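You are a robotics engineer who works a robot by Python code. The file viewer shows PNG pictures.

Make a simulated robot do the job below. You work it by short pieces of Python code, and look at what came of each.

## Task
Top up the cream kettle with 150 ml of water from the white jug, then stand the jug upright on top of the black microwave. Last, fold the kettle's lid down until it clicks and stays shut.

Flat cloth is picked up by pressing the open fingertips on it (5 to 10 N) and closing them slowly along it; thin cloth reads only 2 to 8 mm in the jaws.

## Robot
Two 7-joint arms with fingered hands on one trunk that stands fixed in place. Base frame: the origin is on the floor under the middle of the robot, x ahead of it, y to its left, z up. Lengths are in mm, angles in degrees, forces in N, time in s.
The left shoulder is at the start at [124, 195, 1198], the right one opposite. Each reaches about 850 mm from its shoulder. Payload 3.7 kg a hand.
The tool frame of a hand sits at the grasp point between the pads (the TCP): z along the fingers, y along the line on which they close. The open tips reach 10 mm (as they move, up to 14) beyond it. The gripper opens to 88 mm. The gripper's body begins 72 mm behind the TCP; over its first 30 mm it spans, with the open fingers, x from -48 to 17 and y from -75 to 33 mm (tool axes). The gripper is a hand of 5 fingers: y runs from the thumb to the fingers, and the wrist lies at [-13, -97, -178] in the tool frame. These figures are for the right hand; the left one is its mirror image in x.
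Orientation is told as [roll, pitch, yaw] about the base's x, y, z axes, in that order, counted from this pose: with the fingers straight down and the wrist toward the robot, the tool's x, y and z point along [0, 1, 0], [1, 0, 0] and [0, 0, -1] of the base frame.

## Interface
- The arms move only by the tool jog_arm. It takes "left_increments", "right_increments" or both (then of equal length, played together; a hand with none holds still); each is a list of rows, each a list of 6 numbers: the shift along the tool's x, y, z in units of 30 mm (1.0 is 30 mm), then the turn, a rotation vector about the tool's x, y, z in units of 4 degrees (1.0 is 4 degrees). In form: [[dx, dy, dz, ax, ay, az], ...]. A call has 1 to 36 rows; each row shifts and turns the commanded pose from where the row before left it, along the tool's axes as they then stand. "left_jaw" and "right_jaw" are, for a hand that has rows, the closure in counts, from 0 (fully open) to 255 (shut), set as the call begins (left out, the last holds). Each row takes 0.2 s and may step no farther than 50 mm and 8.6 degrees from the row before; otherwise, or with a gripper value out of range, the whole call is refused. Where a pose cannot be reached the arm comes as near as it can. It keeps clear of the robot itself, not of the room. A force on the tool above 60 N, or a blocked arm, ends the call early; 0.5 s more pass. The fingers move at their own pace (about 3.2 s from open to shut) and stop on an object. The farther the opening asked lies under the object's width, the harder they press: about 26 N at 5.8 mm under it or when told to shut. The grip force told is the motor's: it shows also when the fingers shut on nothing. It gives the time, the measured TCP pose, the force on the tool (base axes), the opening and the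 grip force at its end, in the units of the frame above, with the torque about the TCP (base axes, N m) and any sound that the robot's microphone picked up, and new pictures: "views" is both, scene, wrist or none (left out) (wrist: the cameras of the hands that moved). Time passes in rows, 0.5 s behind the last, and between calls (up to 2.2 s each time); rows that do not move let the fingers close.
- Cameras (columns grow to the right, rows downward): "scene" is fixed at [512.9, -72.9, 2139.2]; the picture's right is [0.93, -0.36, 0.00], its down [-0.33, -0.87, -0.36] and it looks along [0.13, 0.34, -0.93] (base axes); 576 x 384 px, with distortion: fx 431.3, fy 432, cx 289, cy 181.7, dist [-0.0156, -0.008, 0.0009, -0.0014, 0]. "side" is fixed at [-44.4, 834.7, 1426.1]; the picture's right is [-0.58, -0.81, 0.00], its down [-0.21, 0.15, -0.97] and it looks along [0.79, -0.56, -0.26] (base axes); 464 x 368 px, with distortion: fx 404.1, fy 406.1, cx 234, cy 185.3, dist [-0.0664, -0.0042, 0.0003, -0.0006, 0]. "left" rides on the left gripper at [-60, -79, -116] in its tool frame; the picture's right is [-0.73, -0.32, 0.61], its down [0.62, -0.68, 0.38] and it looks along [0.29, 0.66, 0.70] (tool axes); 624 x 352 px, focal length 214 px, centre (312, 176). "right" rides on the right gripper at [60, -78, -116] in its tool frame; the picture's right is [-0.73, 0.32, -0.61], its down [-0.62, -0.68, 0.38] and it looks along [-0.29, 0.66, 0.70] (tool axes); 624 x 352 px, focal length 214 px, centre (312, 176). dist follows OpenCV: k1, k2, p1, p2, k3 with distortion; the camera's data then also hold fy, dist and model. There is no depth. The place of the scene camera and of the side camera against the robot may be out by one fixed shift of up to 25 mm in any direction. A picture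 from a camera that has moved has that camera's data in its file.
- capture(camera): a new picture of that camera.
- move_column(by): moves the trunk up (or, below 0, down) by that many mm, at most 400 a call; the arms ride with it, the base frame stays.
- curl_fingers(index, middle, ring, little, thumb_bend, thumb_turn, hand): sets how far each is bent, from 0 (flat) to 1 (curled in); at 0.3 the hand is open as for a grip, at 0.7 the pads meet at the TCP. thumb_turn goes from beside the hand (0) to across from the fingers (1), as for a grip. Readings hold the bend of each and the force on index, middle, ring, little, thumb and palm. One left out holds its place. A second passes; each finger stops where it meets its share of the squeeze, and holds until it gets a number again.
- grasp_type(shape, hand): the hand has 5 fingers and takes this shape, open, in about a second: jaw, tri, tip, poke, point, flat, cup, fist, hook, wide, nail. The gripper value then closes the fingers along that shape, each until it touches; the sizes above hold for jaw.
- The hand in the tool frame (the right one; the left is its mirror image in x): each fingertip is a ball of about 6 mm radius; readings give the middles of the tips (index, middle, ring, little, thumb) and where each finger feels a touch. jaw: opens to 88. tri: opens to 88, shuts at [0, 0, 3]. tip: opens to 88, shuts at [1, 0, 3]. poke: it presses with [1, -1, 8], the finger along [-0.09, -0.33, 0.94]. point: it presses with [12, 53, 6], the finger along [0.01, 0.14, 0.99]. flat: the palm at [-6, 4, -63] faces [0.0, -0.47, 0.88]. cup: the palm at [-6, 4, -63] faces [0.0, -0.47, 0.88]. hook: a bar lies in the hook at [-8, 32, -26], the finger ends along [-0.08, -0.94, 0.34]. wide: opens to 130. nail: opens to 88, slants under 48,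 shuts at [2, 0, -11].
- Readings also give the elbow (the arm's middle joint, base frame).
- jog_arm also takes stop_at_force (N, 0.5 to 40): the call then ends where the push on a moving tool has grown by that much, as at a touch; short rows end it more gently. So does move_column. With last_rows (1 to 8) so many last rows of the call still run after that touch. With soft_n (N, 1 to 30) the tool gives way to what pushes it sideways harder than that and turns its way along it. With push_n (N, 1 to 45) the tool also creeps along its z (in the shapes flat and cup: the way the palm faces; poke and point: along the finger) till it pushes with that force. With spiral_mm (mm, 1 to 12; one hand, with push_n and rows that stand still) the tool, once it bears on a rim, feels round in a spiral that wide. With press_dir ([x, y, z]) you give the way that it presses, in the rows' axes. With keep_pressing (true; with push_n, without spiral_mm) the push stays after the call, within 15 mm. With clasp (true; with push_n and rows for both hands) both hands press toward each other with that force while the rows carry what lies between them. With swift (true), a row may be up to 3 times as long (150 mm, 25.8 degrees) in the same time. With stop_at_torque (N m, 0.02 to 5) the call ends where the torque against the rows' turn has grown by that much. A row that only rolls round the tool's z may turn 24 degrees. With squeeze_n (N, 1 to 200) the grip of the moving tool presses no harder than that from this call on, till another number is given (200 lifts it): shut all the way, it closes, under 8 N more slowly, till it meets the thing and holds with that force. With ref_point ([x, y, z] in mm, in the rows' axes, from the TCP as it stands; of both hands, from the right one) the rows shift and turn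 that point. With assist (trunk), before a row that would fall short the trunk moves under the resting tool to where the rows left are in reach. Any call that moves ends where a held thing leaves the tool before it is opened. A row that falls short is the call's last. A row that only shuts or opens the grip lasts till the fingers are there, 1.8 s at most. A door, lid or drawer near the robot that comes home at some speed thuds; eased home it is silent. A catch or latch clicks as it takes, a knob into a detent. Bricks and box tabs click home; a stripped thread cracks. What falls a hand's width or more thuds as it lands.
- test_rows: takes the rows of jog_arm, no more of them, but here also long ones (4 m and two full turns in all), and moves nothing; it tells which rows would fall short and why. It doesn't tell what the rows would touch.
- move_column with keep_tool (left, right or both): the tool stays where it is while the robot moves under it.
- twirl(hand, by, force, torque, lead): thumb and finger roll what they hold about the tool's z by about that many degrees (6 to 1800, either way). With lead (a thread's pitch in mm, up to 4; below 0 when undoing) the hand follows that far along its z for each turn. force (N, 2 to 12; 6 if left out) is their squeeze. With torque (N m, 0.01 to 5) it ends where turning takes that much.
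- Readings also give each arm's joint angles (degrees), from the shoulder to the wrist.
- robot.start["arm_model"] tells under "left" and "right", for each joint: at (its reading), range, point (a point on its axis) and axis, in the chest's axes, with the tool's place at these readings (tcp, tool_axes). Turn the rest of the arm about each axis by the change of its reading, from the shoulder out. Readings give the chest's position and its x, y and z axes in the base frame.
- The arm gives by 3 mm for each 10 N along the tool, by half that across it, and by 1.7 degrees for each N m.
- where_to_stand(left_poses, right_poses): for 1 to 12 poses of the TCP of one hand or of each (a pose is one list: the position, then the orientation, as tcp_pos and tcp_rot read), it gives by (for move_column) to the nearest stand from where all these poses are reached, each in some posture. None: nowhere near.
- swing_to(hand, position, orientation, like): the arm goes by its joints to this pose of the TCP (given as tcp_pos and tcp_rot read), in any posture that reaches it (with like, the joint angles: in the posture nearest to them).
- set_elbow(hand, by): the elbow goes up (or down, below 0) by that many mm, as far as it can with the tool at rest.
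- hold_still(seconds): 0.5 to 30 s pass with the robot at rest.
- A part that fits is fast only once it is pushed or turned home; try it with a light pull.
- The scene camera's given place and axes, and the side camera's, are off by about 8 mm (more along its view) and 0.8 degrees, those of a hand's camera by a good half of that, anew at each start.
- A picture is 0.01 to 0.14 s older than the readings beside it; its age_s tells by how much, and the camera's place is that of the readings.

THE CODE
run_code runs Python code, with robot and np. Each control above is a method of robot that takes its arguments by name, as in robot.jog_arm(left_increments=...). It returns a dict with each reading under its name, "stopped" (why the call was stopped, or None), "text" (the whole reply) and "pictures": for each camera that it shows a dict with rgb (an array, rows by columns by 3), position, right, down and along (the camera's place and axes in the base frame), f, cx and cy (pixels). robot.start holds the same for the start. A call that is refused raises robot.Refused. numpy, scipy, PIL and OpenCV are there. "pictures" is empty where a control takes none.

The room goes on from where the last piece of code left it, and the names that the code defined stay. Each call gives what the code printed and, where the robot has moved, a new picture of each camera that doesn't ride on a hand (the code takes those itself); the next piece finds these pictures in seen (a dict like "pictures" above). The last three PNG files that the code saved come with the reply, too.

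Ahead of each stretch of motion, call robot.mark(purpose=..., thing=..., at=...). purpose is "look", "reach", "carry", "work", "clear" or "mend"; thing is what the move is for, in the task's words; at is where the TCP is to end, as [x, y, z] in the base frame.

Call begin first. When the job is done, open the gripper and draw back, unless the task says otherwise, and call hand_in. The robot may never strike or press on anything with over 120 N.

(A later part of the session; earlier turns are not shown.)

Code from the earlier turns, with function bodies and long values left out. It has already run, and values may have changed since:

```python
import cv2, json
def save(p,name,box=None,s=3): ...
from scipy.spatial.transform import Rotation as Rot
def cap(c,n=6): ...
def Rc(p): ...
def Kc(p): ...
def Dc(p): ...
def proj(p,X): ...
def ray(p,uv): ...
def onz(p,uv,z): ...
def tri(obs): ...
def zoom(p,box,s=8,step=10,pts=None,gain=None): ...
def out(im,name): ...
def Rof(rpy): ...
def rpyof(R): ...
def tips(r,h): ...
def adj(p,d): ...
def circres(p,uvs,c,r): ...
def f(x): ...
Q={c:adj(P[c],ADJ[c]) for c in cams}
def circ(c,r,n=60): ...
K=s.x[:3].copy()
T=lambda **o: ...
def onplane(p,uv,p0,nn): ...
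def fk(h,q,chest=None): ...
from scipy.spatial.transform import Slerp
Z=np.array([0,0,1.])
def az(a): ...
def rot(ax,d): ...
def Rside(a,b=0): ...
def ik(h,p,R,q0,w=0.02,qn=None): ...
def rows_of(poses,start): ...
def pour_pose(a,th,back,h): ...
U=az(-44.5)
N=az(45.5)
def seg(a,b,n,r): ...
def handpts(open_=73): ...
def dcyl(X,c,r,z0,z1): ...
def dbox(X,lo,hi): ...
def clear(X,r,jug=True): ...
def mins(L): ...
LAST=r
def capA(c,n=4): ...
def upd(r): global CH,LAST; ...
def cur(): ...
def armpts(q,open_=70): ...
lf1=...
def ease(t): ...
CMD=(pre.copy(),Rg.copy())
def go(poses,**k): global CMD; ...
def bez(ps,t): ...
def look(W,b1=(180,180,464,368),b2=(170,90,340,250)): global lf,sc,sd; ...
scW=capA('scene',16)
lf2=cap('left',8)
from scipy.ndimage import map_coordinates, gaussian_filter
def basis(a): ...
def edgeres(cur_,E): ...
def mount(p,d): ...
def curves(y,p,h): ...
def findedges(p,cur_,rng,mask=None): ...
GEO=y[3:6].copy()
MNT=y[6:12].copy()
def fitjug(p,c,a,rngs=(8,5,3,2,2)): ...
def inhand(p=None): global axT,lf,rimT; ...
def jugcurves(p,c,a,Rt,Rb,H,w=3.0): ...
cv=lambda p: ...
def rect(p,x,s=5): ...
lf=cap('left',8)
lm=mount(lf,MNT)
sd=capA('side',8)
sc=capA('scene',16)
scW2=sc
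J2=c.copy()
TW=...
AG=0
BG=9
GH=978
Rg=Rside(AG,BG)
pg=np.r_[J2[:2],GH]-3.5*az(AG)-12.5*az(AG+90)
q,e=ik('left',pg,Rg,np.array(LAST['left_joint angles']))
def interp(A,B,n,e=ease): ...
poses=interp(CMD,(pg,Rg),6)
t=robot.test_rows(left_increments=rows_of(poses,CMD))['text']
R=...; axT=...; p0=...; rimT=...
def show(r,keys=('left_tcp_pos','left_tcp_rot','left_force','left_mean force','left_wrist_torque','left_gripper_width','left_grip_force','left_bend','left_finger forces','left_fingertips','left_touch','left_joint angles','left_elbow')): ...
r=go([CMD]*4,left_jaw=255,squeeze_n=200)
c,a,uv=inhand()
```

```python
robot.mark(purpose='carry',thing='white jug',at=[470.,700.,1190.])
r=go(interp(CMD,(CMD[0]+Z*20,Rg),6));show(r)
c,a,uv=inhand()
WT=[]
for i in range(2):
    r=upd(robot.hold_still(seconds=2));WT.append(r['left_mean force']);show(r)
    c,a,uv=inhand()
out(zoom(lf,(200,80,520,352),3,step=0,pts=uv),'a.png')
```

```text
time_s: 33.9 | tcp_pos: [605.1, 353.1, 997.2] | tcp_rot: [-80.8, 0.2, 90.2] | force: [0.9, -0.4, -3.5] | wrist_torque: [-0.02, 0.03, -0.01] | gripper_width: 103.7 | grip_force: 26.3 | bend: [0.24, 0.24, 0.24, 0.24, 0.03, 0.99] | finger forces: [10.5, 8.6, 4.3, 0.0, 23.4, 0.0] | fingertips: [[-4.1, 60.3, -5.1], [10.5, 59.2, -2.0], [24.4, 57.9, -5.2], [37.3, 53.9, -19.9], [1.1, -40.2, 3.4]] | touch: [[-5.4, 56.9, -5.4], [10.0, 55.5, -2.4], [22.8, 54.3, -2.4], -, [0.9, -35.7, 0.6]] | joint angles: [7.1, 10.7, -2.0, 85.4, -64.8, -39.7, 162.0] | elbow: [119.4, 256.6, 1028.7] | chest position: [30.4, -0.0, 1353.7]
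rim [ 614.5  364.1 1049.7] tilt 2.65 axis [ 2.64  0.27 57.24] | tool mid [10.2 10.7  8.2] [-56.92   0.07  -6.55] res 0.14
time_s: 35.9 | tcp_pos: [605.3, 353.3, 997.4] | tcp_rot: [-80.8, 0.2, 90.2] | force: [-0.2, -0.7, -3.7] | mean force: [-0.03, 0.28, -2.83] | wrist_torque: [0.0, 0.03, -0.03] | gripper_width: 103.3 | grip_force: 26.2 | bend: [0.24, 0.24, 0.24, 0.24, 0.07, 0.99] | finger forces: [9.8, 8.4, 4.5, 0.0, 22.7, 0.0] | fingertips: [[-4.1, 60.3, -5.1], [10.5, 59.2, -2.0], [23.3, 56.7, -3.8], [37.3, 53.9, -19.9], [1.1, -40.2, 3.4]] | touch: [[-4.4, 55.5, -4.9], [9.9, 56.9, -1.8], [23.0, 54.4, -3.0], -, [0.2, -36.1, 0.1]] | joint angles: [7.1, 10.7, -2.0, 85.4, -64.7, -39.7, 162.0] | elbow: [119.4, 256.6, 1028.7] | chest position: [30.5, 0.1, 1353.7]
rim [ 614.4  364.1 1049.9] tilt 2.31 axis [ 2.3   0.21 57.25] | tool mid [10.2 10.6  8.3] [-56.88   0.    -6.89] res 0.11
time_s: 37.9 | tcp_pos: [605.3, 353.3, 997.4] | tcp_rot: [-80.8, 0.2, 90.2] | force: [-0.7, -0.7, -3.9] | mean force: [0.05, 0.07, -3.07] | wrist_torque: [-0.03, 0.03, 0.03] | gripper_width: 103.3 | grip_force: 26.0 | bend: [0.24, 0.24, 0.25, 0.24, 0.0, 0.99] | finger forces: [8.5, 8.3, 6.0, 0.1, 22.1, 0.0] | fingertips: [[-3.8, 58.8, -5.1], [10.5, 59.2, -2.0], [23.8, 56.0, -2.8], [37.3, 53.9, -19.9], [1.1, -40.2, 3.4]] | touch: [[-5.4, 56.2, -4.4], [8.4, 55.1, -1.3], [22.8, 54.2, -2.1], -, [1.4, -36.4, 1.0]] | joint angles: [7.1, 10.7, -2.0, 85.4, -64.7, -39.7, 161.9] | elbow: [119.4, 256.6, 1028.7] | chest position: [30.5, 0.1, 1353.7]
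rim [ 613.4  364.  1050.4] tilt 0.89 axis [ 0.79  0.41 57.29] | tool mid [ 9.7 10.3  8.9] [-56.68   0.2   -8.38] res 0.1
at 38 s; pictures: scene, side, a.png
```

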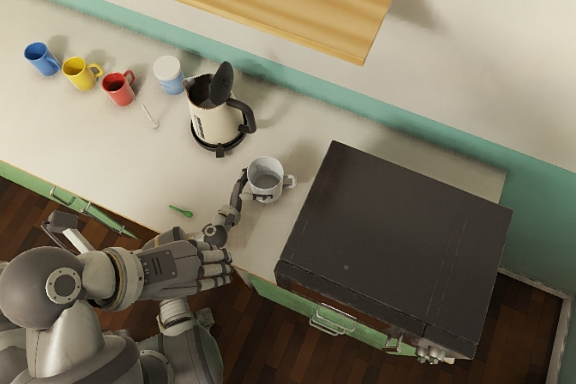

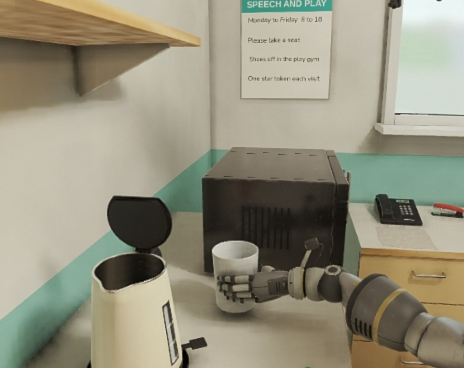

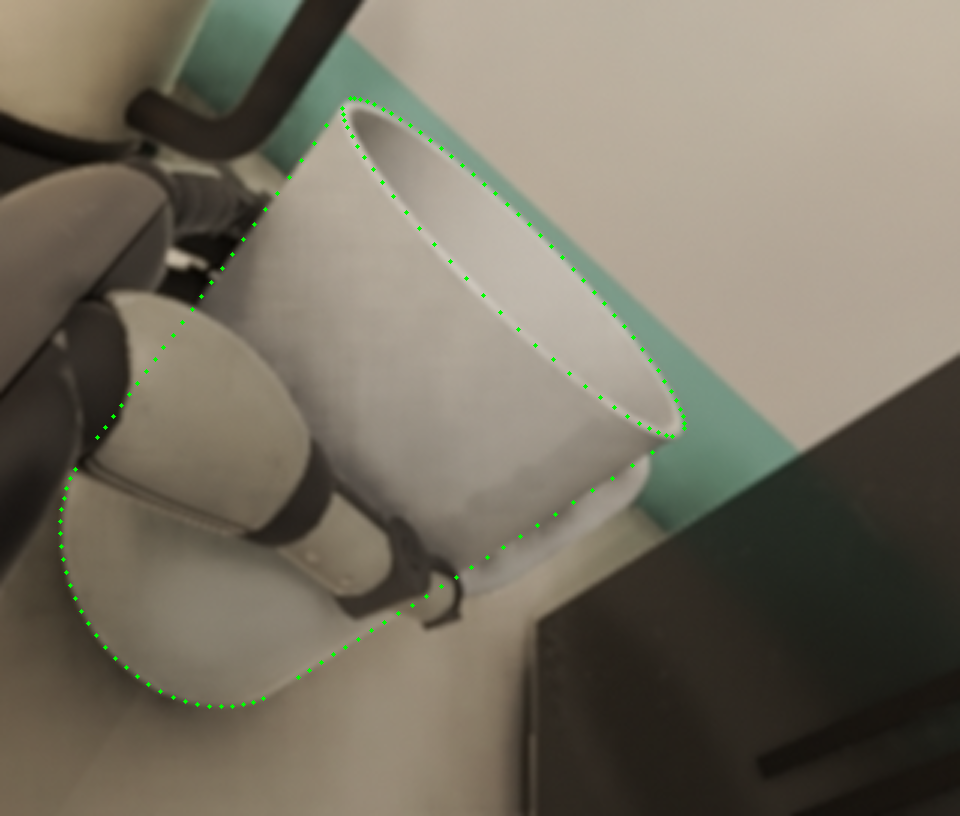

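```python
import matplotlib;matplotlib.use('Agg');import matplotlib.pyplot as plt
def rin(dep,w=2.6): return 49.3-w-(49.3-44.0)*dep/126
fig,axs=plt.subplots(2,4,figsize=(16,9))
Jc=np.array([622,372.8,1030.5])
for i,(p,c) in enumerate([(scW2,J2+[0,.5,.3]),(scW,Jc),(Q['right'],Jc),(Q['left'],Jc)]):
    v=c-p['position'];a0=np.arctan2(v[1],v[0]);th=a0+np.radians(np.linspace(-75,75,76));dep=np.arange(-15,150,1.)
    TH,D=np.meshgrid(th,dep);X=np.c_[(c[0]+rin(D)*np.cos(TH)).ravel(),(c[1]+rin(D)*np.sin(TH)).ravel(),(c[2]-D).ravel()]
    uv=proj(p,X);im=np.stack([map_coordinates(p['rgb'][...,ch].astype(float),[uv[:,1],uv[:,0]],order=3).reshape(D.shape) for ch in range(3)],-1)
    axs[0,i].imshow(np.clip(im/255,0,1),extent=[-75,75,149.5,-15.5])
    for sl in [slice(10,25),slice(25,45),slice(45,65)]:
        g=np.gradient(np.log(im[:,sl,0]).mean(1));axs[1,i].plot(dep,g)
    axs[1,i].grid();axs[1,i].set_xticks(range(-10,150,20))
plt.tight_layout();plt.savefig('a.png',dpi=85)
out(zoom(lf2,(315,98,365,148),16,step=5),'b.png')
```

```text
Traceback (most recent call last):
  File "code32", line 2, in <module>
    import matplotlib;matplotlib.use('Agg');import matplotlib.pyplot as plt
    ^^^^^^^^^^^^^^^^^
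ModuleNotFoundError: No module named 'matplotlib'
at 38 s; pictures: none, as the robot has not moved
```

```python
def rin(dep,w=2.6): return 49.3-w-(49.3-44.0)*dep/126
Jc=np.array([622,372.8,1030.5])
def unroll(p,c):
    v=c-p['position'];a0=np.arctan2(v[1],v[0]);th=a0+np.radians(np.linspace(-75,75,76));dep=np.arange(-15,150,1.)
    TH,D=np.meshgrid(th,dep);X=np.c_[(c[0]+rin(D)*np.cos(TH)).ravel(),(c[1]+rin(D)*np.sin(TH)).ravel(),(c[2]-D).ravel()]
    uv=proj(p,X);im=np.stack([map_coordinates(p['rgb'][...,ch].astype(float),[uv[:,1],uv[:,0]],order=3).reshape(D.shape) for ch in range(3)],-1)
    big=cv2.resize(np.clip(im,0,255).astype(np.uint8),(200,len(dep)*5));pl=np.full((len(dep)*5,160,3),255,np.uint8)
    for d in range(-10,150,10): cv2.line(pl,(0,(d+15)*5+2),(160,(d+15)*5+2),(210,210,210));cv2.putText(pl,str(d),(0,(d+15)*5),0,.4,(0,0,0))
    for sl,col in zip([slice(10,25),slice(25,45),slice(45,65)],[(255,0,0),(0,160,0),(0,0,255)]):
        g=np.gradient(np.log(im[:,sl,0]).mean(1));cv2.polylines(pl,[np.c_[50-g*3000,(dep+15)*5+2].astype(np.int32)],False,col)
    return np.hstack([big,pl])
out(np.hstack([unroll(p,c) for p,c in [(scW2,J2+[0,.5,.3]),(scW,Jc),(Q['right'],Jc),(Q['left'],Jc)]]),'a.png')
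out(zoom(lf2,(315,98,365,148),16,step=5),'b.png')
```

```text
at 38 s; pictures: a.png, b.png
```

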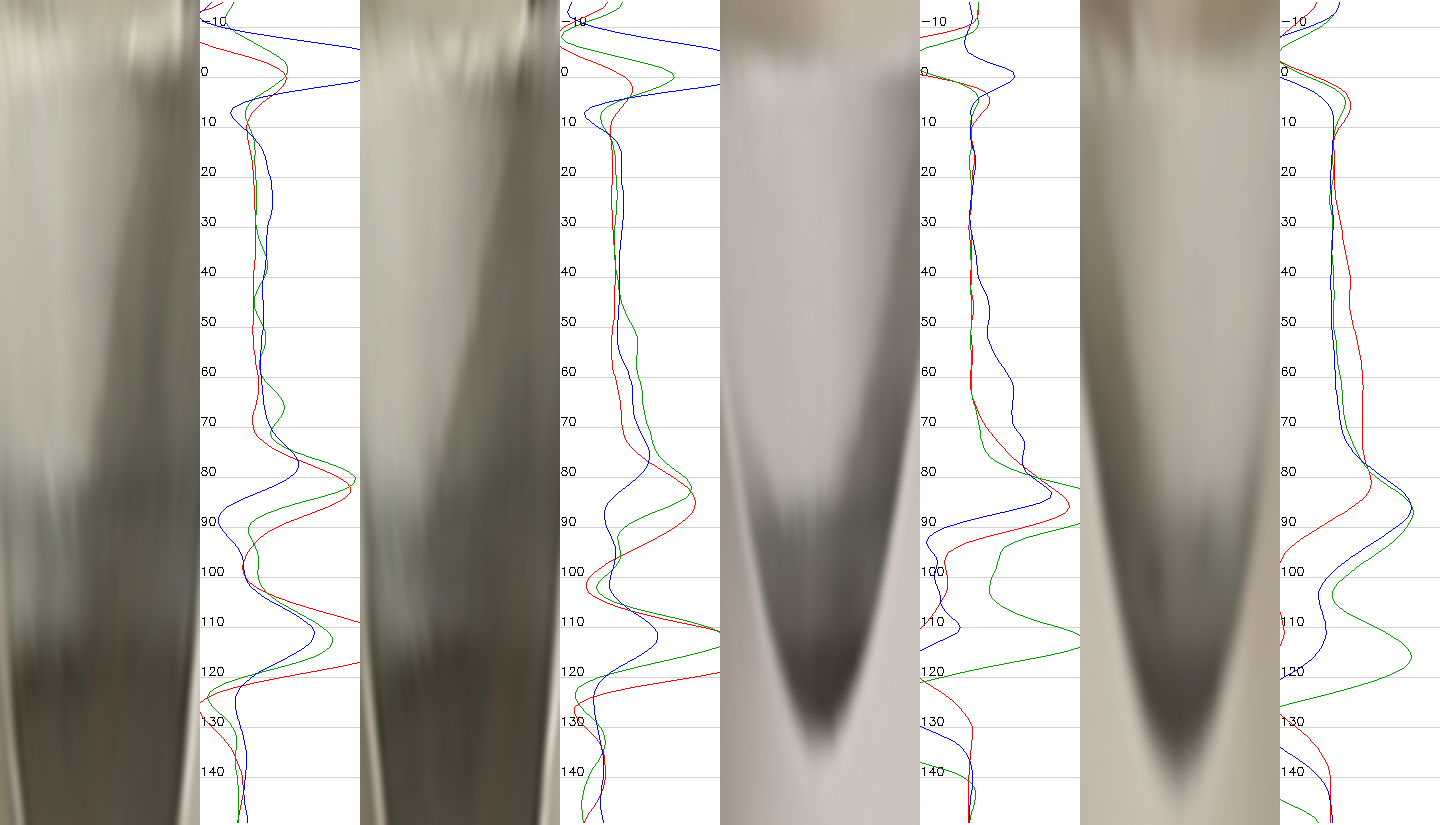

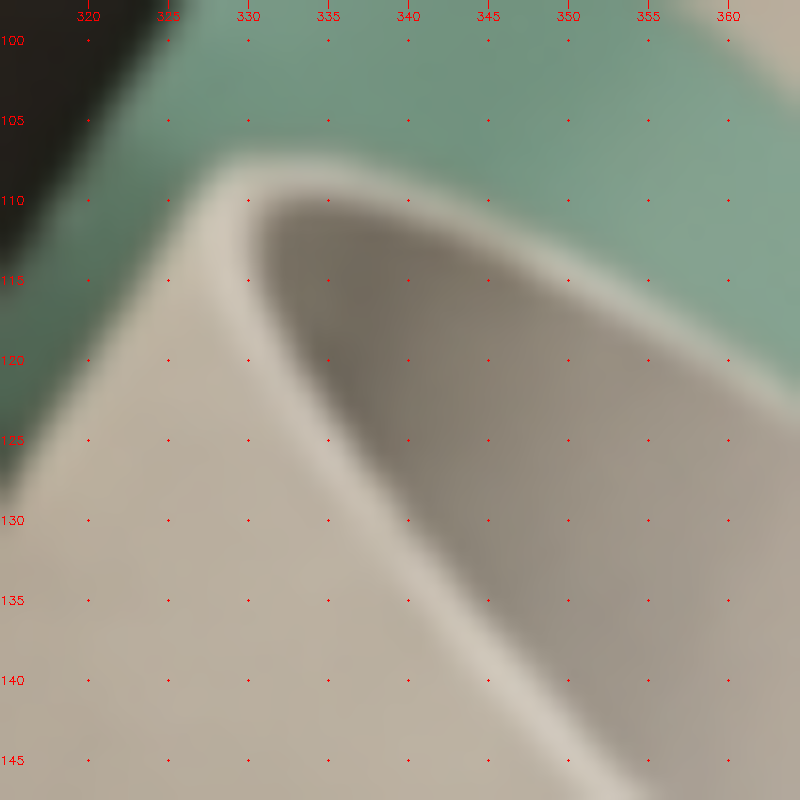

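```python
print(LAST['right_mean force'])
def Vol(th,H=124,lift=0.,fil=6):
    dep=np.arange(0.125,H,0.25);r=rin(dep);k=np.clip(dep-(H-fil),0,None);r=r-(fil-np.sqrt(fil**2-k**2))
    t=np.radians(th);x0=rin(0)-(dep*np.cos(t)+lift)/np.sin(t);u=np.clip(x0/r,-1,1)
    return (r*r*(np.arccos(u)-u*np.sqrt(1-u*u))).sum()*.25/1000
print([(t,round(Vol(t))) for t in range(56,86,2)])
print('V0',[round(sum(np.pi*rin(np.arange(d+.5,124))**2)/1000-2) for d in (81,84,87)])
def jugpts():
    e1=np.array([0,0,1.])-axT*axT[2];e1/=np.linalg.norm(e1);e2=np.cross(axT,e1);L=[]
    for dep in np.linspace(0,130,9):
        for t in np.linspace(0,2*np.pi,24,endpoint=False): L.append(rimT-axT*dep+(rin(dep)+2.7)*(np.cos(t)*e1+np.sin(t)*e2))
    hd=np.cos(np.radians(-23))*e1+np.sin(np.radians(-23))*e2
    for dep in np.linspace(20,105,5):
        for rr in (60,72,85): L.append(rimT-axT*dep+hd*rr)
    return np.array(L)
def handpts(open_=73):
    fy,ty,zt=(70,70,-11) if open_>60 else (60,41,0)
    L=seg([-8,23,-74],[-5,fy,zt],5,10)+seg([38,20,-80],[38,fy-5,zt-18],5,9)+seg([0,-20,-98],[0,-ty,zt],5,10)+seg([13,-97,-178],[13,-40,-108],4,38)+seg([13,-30,-95],[13,5,-80],2,32)+[(np.array([-62,-84,-122.]),26),(np.array([13,-97,-178.]),46)]
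    return np.array([a for a,_ in L]),np.array([r for _,r in L])
def check(poses,jug=True,verbose=4,op=52):
    q=np.array(LAST['left_joint angles']);JP=jugpts();out_=[]
    for i,(p,R) in enumerate(poses):
        q,e=ik('left',p,R,q);X,rr=armpts(q,op)
        if jug: X=np.vstack([X,JP@R.T+p]);rr=np.r_[rr,np.zeros(len(JP))]
        c=clear(X,rr,jug=False);k=min(c,key=c.get);out_.append(c)
        if i%verbose==0 or i==len(poses)-1: print(i,p.round(),q.round(),round(e,1),k,round(c[k]))
    print(mins(out_));rw=np.array(rows_of(poses,CMD));print('max step',np.linalg.norm(rw[:,:3],axis=1).max()*30,np.linalg.norm(rw[:,3:],axis=1).max()*4)
AP=30
def Rp(a,th): return rot(az(a),th)@Rside(a,BG)
def pour_pose(a,th,back,h):
    d=az(a-90);R=Rp(a,th);ax=R@axT
    dn=d-ax*(d@ax);dn/=np.linalg.norm(dn)
    return K-d*back+Z*h-49.3*dn-R@rimT,R
pe,Re=pour_pose(AP,52,22,64)
ps=CMD[0]
print(pe,pe@U,pe@N,ps@U,ps@N)
ctrl=[ps,ps+Z*110-40*U-30*N,-90*U+570*N+Z*1215,-150*U+740*N+Z*1235,pe]
n=26;poses=[]
for t in np.linspace(0,1,n+1)[1:]:
    s=ease(t);poses.append((bez(ctrl,s),Rp(AG+(AP-AG)*ease(np.clip((t-.1)/.75,0,1)),52*ease(np.clip((t-.52)/.48,0,1)))))
check(poses,verbose=2)
print(robot.test_rows(left_increments=rows_of(poses+[pour_pose(AP,62,16,52),pour_pose(AP,70,15,46),pour_pose(AP,80,15,40)],CMD))['text'])
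check([poses[8],poses[14],poses[20],pour_pose(AP,62,16,52),pour_pose(AP,70,15,46),pour_pose(AP,80,15,40)],verbose=1)
print('stick',tri([(mount(lf1,MNT),np.array((167,4))),(Q['scene'],np.array((141.5,104.5)))]))
```

```text
[-0.04, -0.12, -0.02]
[(56, 324), (58, 295), (60, 267), (62, 239), (64, 212), (66, 186), (68, 161), (70, 137), (72, 115), (74, 93), (76, 74), (78, 56), (80, 39), (82, 25), (84, 13)]
V0 [241, 223, 206]
[ 498.32650038  697.26713359 1173.86515885] -133.28939340368356 846.6077569728031 184.5209700789957 676.5331866331248
0 [ 605.  353. 1000.] [  7.  11.  -2.  86. -65. -40. 162.] 0.0 counter 22
2 [ 597.  355. 1014.] [  5.  12.  -2.  90. -61. -41. 158.] 0.0 counter 37
4 [ 579.  361. 1040.] [  3.  13.  -1.  98. -56. -44. 152.] 0.0 counter 63
6 [ 548.  376. 1074.] [ -1.  14.   1. 108. -51. -50. 146.] 0.0 switch 88
8 [ 508.  403. 1112.] [ -5.  16.   5. 118. -45. -56. 141.] 0.0 lid 84
10 [ 467.  442. 1148.] [ -9.  19.  12. 126. -39. -61. 137.] 0.0 lid 70
12 [ 437.  490. 1177.] [-11.  23.  20. 129. -33. -65. 134.] 0.0 lid 56
14 [ 423.  542. 1196.] [-11.  27.  26. 127. -30. -65. 133.] 0.0 lid 26
16 [ 427.  593. 1204.] [-10.  31.  28. 119. -34. -62. 133.] 0.0 kettle 26
18 [ 444.  636. 1202.] [ -7.  35.  25. 107. -44. -56. 135.] 0.0 spout 13
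20 [ 466.  667. 1193.] [ -3.  39.  21.  95. -57. -51. 141.] 0.0 spout 13
22 [ 486.  687. 1182.] [  0.  43.  15.  84. -70. -48. 148.] 0.0 spout 16
24 [ 497.  696. 1175.] [  3.  45.  11.  77. -77. -48. 153.] 0.0 spout 18
25 [ 498.  697. 1174.] [  3.  45.  11.  76. -78. -48. 154.] 0.0 spout 18
{'counter': 22, 'micro': 63, 'kettle': 19, 'spout': 7, 'khandle': 73, 'lid': 26, 'switch': 88, 'shelf': 202, 'wall': 107}
max step 33.43843453871693 6.316059113758625
every row is in reach
left fingertips at the last pose, as now bent (base frame): [[500.0, 689.0, 1240.0], [495.0, 702.0, 1237.0], [485.0, 711.0, 1233.0], [464.0, 710.0, 1227.0], [512.0, 683.0, 1141.0]]
0 [ 508.  403. 1112.] [ -6.  18.   4. 118. -45. -57. 142.] 0.0 lid 84
1 [ 423.  542. 1196.] [-11.  27.  26. 127. -30. -66. 133.] 0.0 lid 26
2 [ 466.  667. 1193.] [ -5.  42.  19.  95. -56. -53. 143.] 0.0 spout 13
3 [ 502.  692. 1173.] [  2.  51.   3.  74. -82. -53. 155.] 0.0 spout 14
4 [ 504.  689. 1176.] [  2.  53.   0.  72. -86. -54. 155.] 0.0 spout 15
5 [ 507.  687. 1181.] [  2.  55.  -3.  70. -92. -55. 154.] 0.0 spout 18
{'counter': 126, 'micro': 174, 'kettle': 14, 'spout': 13, 'khandle': 71, 'lid': 26, 'switch': 98, 'shelf': 205, 'wall': 103}
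max step 183.77108627894347 32.78828531089513
stick (array([ 353.51544155,  707.39858172, 1026.6307179 ]), [array([-1.4, -0.9]), array([ 0.5, -0.2])])
at 38 s; pictures: scene, side
```

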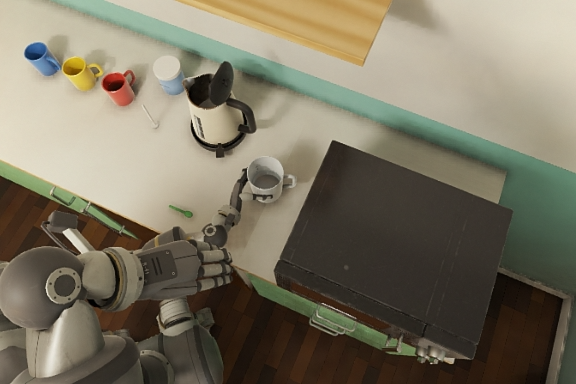

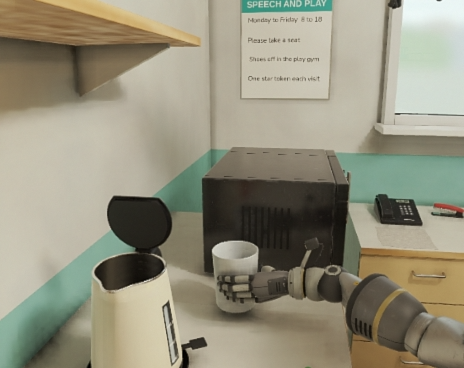

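```python
pe,Re=pour_pose(AP,50,22,76)
ctrl=[ps,ps+Z*130-40*U-30*N,-105*U+560*N+Z*1235,-170*U+725*N+Z*1270,pe]
n=30;poses=[]
for t in np.linspace(0,1,n+1)[1:]:
    s=ease(t);poses.append((bez(ctrl,s),Rp(AG+(AP-AG)*ease(np.clip((t-.1)/.75,0,1)),50*ease(np.clip((t-.5)/.5,0,1)))))
check(poses,verbose=5)
t=robot.test_rows(left_increments=rows_of(poses,CMD))['text'];print(t)
if t.startswith('every'):
    robot.mark(purpose='carry',thing='white jug',at=[float(v) for v in pe.round()])
    r=go(poses);show(r)
    c,a,uv=inhand()
    sd=capA('side');sc=capA('scene')
    out(zoom(lf,(0,0,624,352),2,step=0,pts=uv),'a.png')
    cv=lambda p:np.vstack(list(jugcurves(p,c,a,*GEO,0).values()))[::3]
    out(zoom(sd,(0,110,300,368),4,step=0,pts=cv(sd)),'b.png');out(zoom(sc,(110,20,270,170),6,step=0,pts=cv(sc)),'c.png')
```

```text
0 [ 605.  353. 1000.] [  7.  11.  -2.  86. -65. -40. 162.] 0.0 counter 22
5 [ 575.  363. 1050.] [  2.  13.  -1. 100. -54. -46. 150.] 0.0 counter 73
10 [ 490.  413. 1138.] [ -7.  18.   7. 124. -41. -60. 137.] 0.0 lid 81
15 [ 415.  515. 1210.] [-12.  26.  26. 133. -27. -68. 130.] 0.0 lid 50
20 [ 423.  622. 1226.] [-10.  35.  30. 116. -36. -59. 130.] 0.0 spout 46
25 [ 477.  684. 1199.] [ -1.  42.  19.  89. -64. -48. 143.] 0.0 spout 26
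29 [ 498.  697. 1184.] [  3.  45.  12.  78. -75. -47. 151.] 0.0 spout 23
{'counter': 22, 'micro': 63, 'kettle': 29, 'spout': 22, 'khandle': 97, 'lid': 41, 'switch': 94, 'shelf': 181, 'wall': 108}
max step 30.962188162838636 5.077165157852247
every row is in reach
left fingertips at the last pose, as now bent (base frame): [[477.0, 724.0, 1232.0], [473.0, 735.0, 1223.0], [465.0, 741.0, 1213.0], [446.0, 736.0, 1203.0], [513.0, 677.0, 1152.0]]
time_s: 44.4 | tcp_pos: [498.8, 697.4, 1183.4] | tcp_rot: [-80.8, -49.7, 119.8] | force: [0.0, 0.1, -3.2] | wrist_torque: [-0.1, -0.01, 0.01] | gripper_width: 100.7 | grip_force: 26.0 | bend: [0.24, 0.25, 0.25, 0.24, 0.33, 0.98] | finger forces: [6.9, 8.7, 5.1, 0.0, 22.4, 0.1] | fingertips: [[-3.8, 58.8, -5.1], [10.6, 58.5, -1.0], [23.6, 56.1, -3.2], [37.3, 53.9, -19.9], [0.9, -41.8, 3.1]] | touch: [[-4.9, 55.8, -4.5], [9.7, 55.4, -1.4], [23.5, 52.6, -0.4], -, [0.7, -37.4, 1.7]] | joint angles: [3.9, 43.5, 13.7, 78.1, -76.2, -45.7, 150.0] | elbow: [95.2, 430.4, 1117.8] | chest position: [30.4, 0.3, 1354.1]
rim [ 523.1  672.2 1225.2] tilt 49.38 axis [ 21.48 -37.82  37.3 ] | tool mid [ 9.5  9.6 10.5] [-56.54   0.32  -9.31] res 0.18
at 44 s; pictures: scene, side, a.png, b.png, c.png
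```

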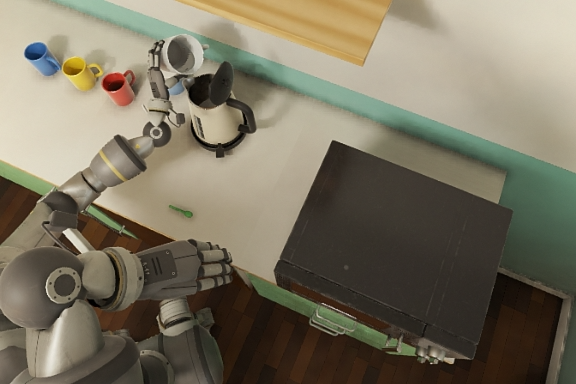

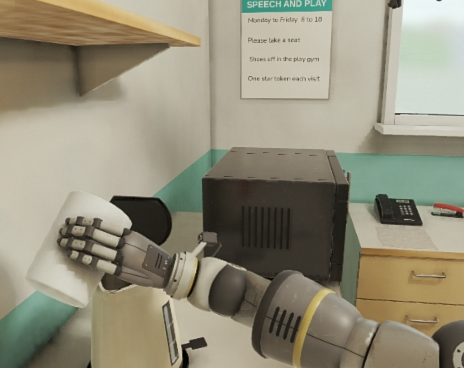

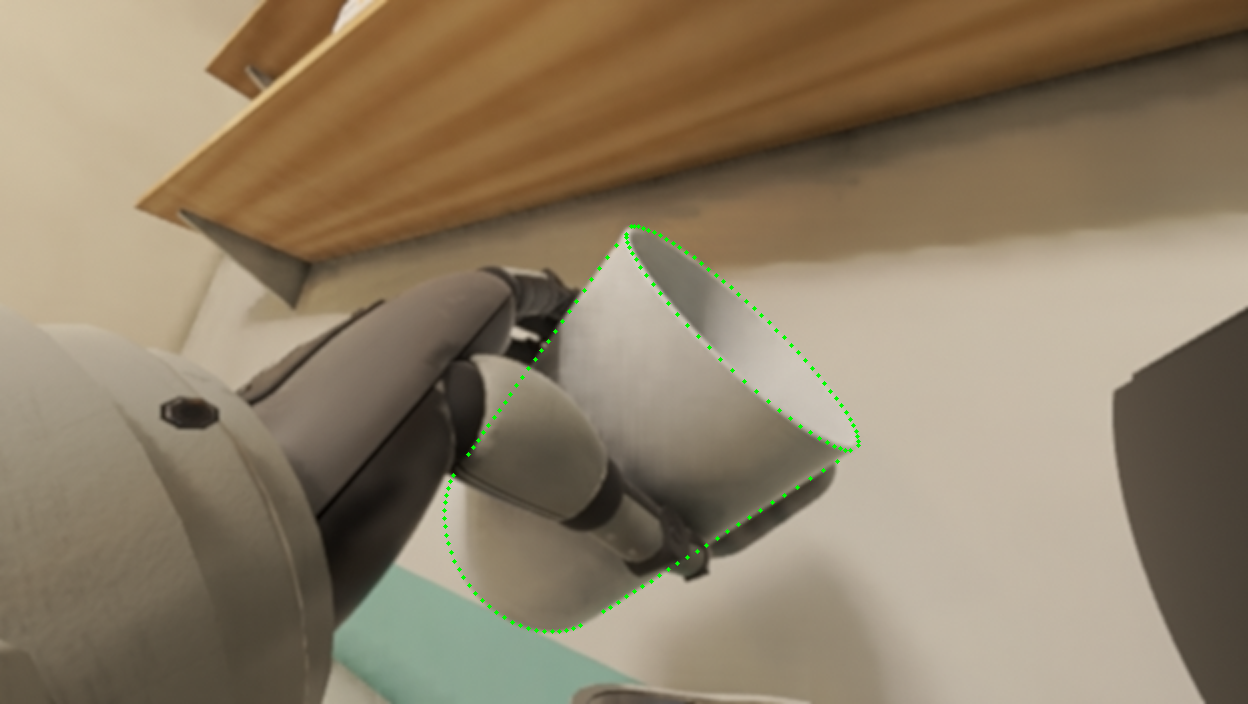

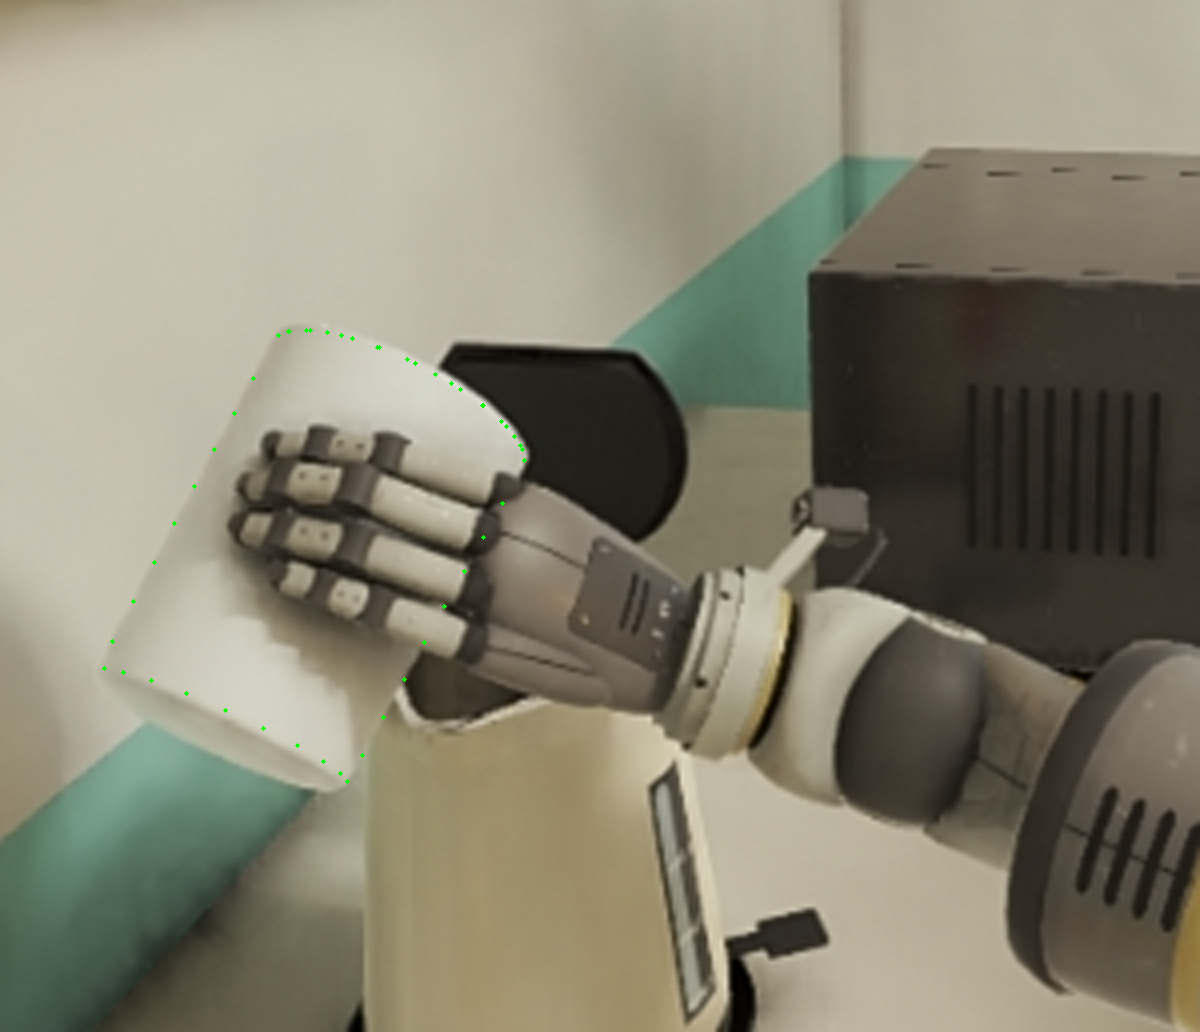

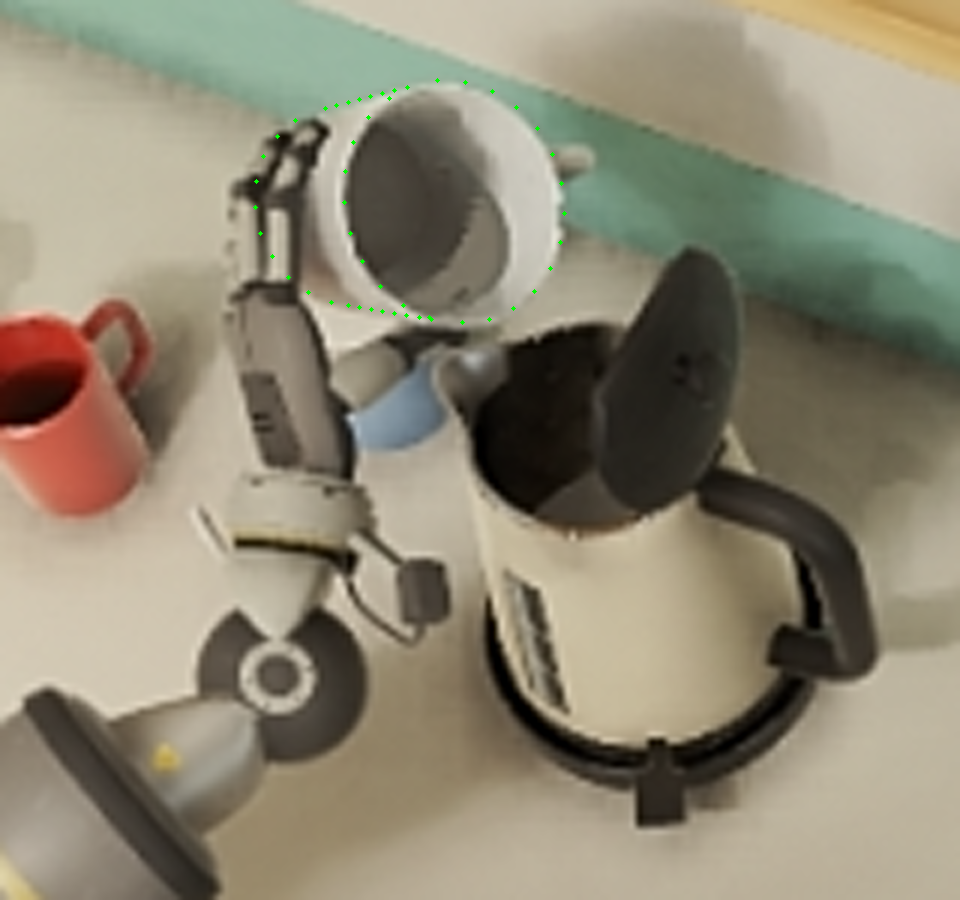

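```python
robot.mark(purpose='work',thing='white jug',at=[float(v) for v in pour_pose(AP,76,15,44)[0].round()])
r=upd(robot.hold_still(seconds=15));show(r);W0=r['left_mean force'];print(r['right_mean force'])
c,a,uv=inhand()
def waterline(c,a,below):
    dn=-Z+a*a[2];dn/=np.linalg.norm(dn);e2=np.cross(a,dn);zl=(c+rin(0)*dn)[2]-below;L=[]
    for t in np.linspace(-np.pi,np.pi,41):
        v=np.cos(t)*dn+np.sin(t)*e2;z0=(c+rin(0)*v)[2];z1=(c-a*124+rin(124)*v)[2];d=124*(z0-zl)/(z0-z1)
        if 0<=d<=124:L.append(c-a*d+rin(d)*v)
    return np.array(L)
sc=capA('scene',16);sc50=sc;ca50=(c,a)
th=np.degrees(np.arccos(a[2]))
print([(b,round(Vol(th,lift=-b))) for b in (16,20,22,24,26,28,32)])
out(np.hstack([zoom(sc,(160,28,210,80),10,step=0,pts=np.vstack([proj(sc,waterline(c,a,b)),cv(sc)])) for b in (20,24,28)]),'a.png')
```

```text
time_s: 59.4 | tcp_pos: [498.5, 697.4, 1183.2] | tcp_rot: [-80.8, -49.7, 119.8] | force: [-0.4, -0.3, -2.3] | mean force: [-0.04, 0.01, -3.07] | wrist_torque: [-0.07, 0.0, 0.0] | gripper_width: 104.0 | grip_force: 26.2 | bend: [0.24, 0.24, 0.25, 0.24, 0.03, 0.98] | finger forces: [7.4, 9.2, 4.3, 0.1, 22.8, 0.0] | fingertips: [[-4.6, 59.0, -5.1], [9.5, 58.2, -0.5], [21.6, 57.1, -2.4], [37.3, 53.9, -19.9], [0.9, -41.8, 3.1]] | touch: [[-4.9, 55.6, -4.8], [8.9, 55.1, -0.8], [23.3, 54.1, -1.7], -, [0.7, -37.4, 1.0]] | joint angles: [3.8, 43.5, 13.7, 78.2, -76.2, -45.7, 150.0] | elbow: [95.2, 430.4, 1117.8] | chest position: [30.4, 0.2, 1354.1]
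[-0.03, -0.06, -0.04]
rim [ 522.9  672.7 1225.2] tilt 49.58 axis [ 21.93 -37.71  37.15] | tool mid [ 9.7 10.2 10.3] [-56.61   0.12  -8.88] res 0.19
[(16, 257), (20, 222), (22, 205), (24, 189), (26, 173), (28, 158), (32, 130)]
at 59 s; pictures: scene, side, a.png
```

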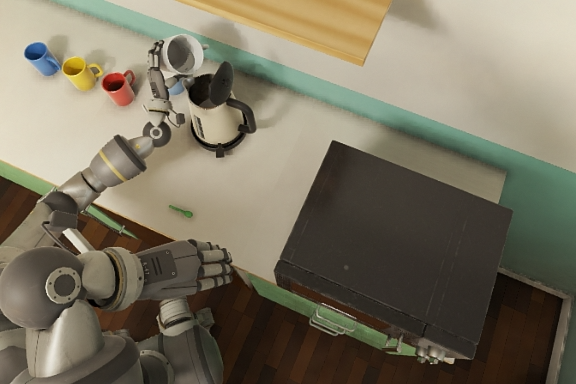

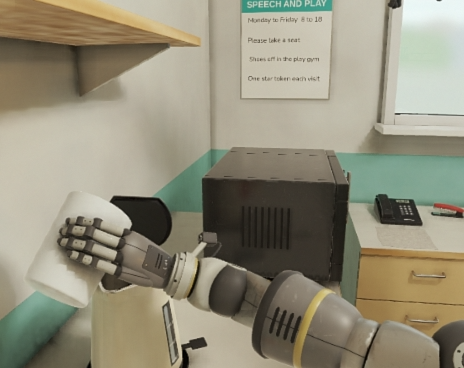

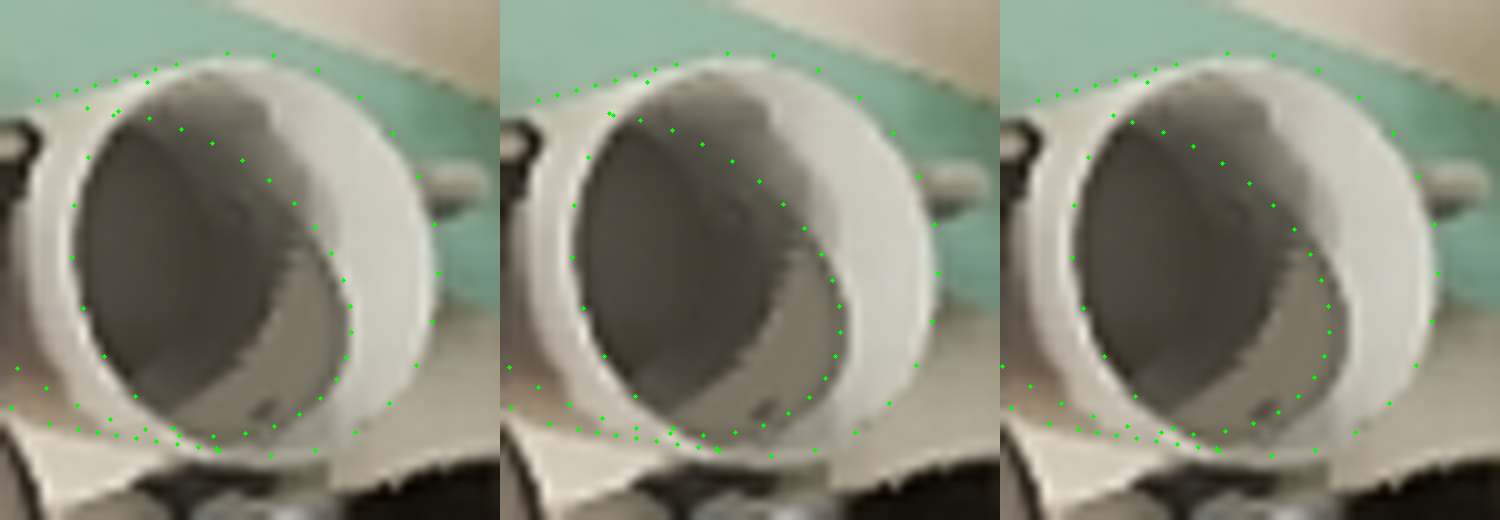

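```python
def pp(th): return pour_pose(AP,th,np.interp(th,[50,60,80],[22,16,14]),np.interp(th,[50,60,70,80],[76,57,48,42]))
ths=[51,53,55.5,58,60,61.5]+list(np.arange(62.5,74.1,0.8))+[74.2]
poses=[pp(t) for t in ths];check(poses,verbose=8)
r=go(poses,views='both');show(r)
pic=r['pictures'];out(zoom(pic['left'],(0,0,624,352),2,step=0),'a.png');out(zoom(pic['scene'],(140,20,260,140),7,step=0),'b.png')
r=upd(robot.hold_still(seconds=2.5));print(r['left_mean force'])
r=upd(robot.hold_still(seconds=8));show(r);W1=r['left_mean force']
c,a,uv=inhand();th=np.degrees(np.arccos(a[2]));print('model left',Vol(th),'poured by weight',(W1[2]-W0[2])/9.81*1000)
sc=capA('scene',8)
out(np.hstack([zoom(lf,(200,80,520,352),2,step=0,pts=uv),zoom(sc,(160,35,228,103),8,step=0,pts=proj(sc,waterline(c,a,0)))]),'c.png')
```

```text
0 [ 498.  696. 1183.] [  3.  44.  13.  78. -77. -46. 151.] 0.0 spout 23
8 [ 501.  690. 1177.] [  2.  47.   8.  74. -88. -48. 154.] 0.0 spout 17
16 [ 502.  688. 1179.] [  2.  49.   6.  73. -92. -49. 154.] 0.0 spout 17
21 [ 503.  687. 1181.] [  2.  50.   5.  72. -94. -50. 154.] 0.0 spout 18
{'counter': 131, 'micro': 347, 'kettle': 17, 'spout': 17, 'khandle': 74, 'lid': 46, 'switch': 152, 'shelf': 212, 'wall': 105}
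max step 2.509317695289902 2.5000000000000098
time_s: 64.0 | tcp_pos: [503.7, 686.7, 1180.7] | tcp_rot: [-81.1, -74.0, 120.2] | force: [0.2, -0.4, -2.2] | wrist_torque: [-0.06, -0.01, 0.06] | gripper_width: 101.6 | grip_force: 25.8 | bend: [0.24, 0.24, 0.25, 0.24, 0.33, 0.98] | finger forces: [10.7, 7.8, 3.6, 0.1, 24.2, 0.1] | fingertips: [[-4.4, 58.6, -5.1], [9.5, 58.2, -0.5], [24.1, 56.7, -3.0], [37.3, 53.9, -19.9], [-0.2, -39.5, 3.9]] | touch: [[-4.3, 56.5, -5.0], [10.1, 54.8, -1.4], [23.5, 52.4, -1.6], -, [-0.7, -37.1, 0.8]] | joint angles: [1.9, 49.6, 5.6, 72.2, -94.0, -49.5, 153.7] | elbow: [84.1, 451.6, 1139.1] | chest position: [30.3, 0.2, 1354.1]
[0.0, 0.11, -2.05]
time_s: 75.7 | tcp_pos: [503.7, 686.5, 1181.0] | tcp_rot: [-81.4, -74.0, 120.3] | force: [-0.4, 0.5, -1.6] | mean force: [0.0, -0.01, -2.17] | wrist_torque: [-0.08, -0.02, -0.01] | gripper_width: 101.6 | grip_force: 26.1 | bend: [0.24, 0.24, 0.25, 0.24, 0.33, 0.98] | finger forces: [10.8, 7.9, 3.5, 0.1, 24.1, 0.0] | fingertips: [[-4.4, 58.6, -5.1], [9.5, 58.2, -0.5], [24.1, 56.7, -3.0], [37.3, 53.9, -19.9], [-0.2, -39.5, 3.9]] | touch: [[-3.5, 55.7, -4.8], [11.0, 55.1, -1.1], [22.9, 52.8, -2.1], -, [-0.9, -36.4, 0.3]] | joint angles: [1.9, 49.6, 5.6, 72.1, -94.0, -49.6, 153.7] | elbow: [84.1, 451.6, 1139.1] | chest position: [30.3, 0.1, 1354.1]
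rim [ 532.6  650.5 1208. ] tilt 73.01 axis [ 27.04 -47.66  16.74] | tool mid [11.4 12.3  9.3] [-56.54   0.99  -9.26] res 0.22
model left 103.72693579412537 poured by weight 91.74311926605503
at 76 s; pictures: scene, side, a.png, b.png, c.png
```

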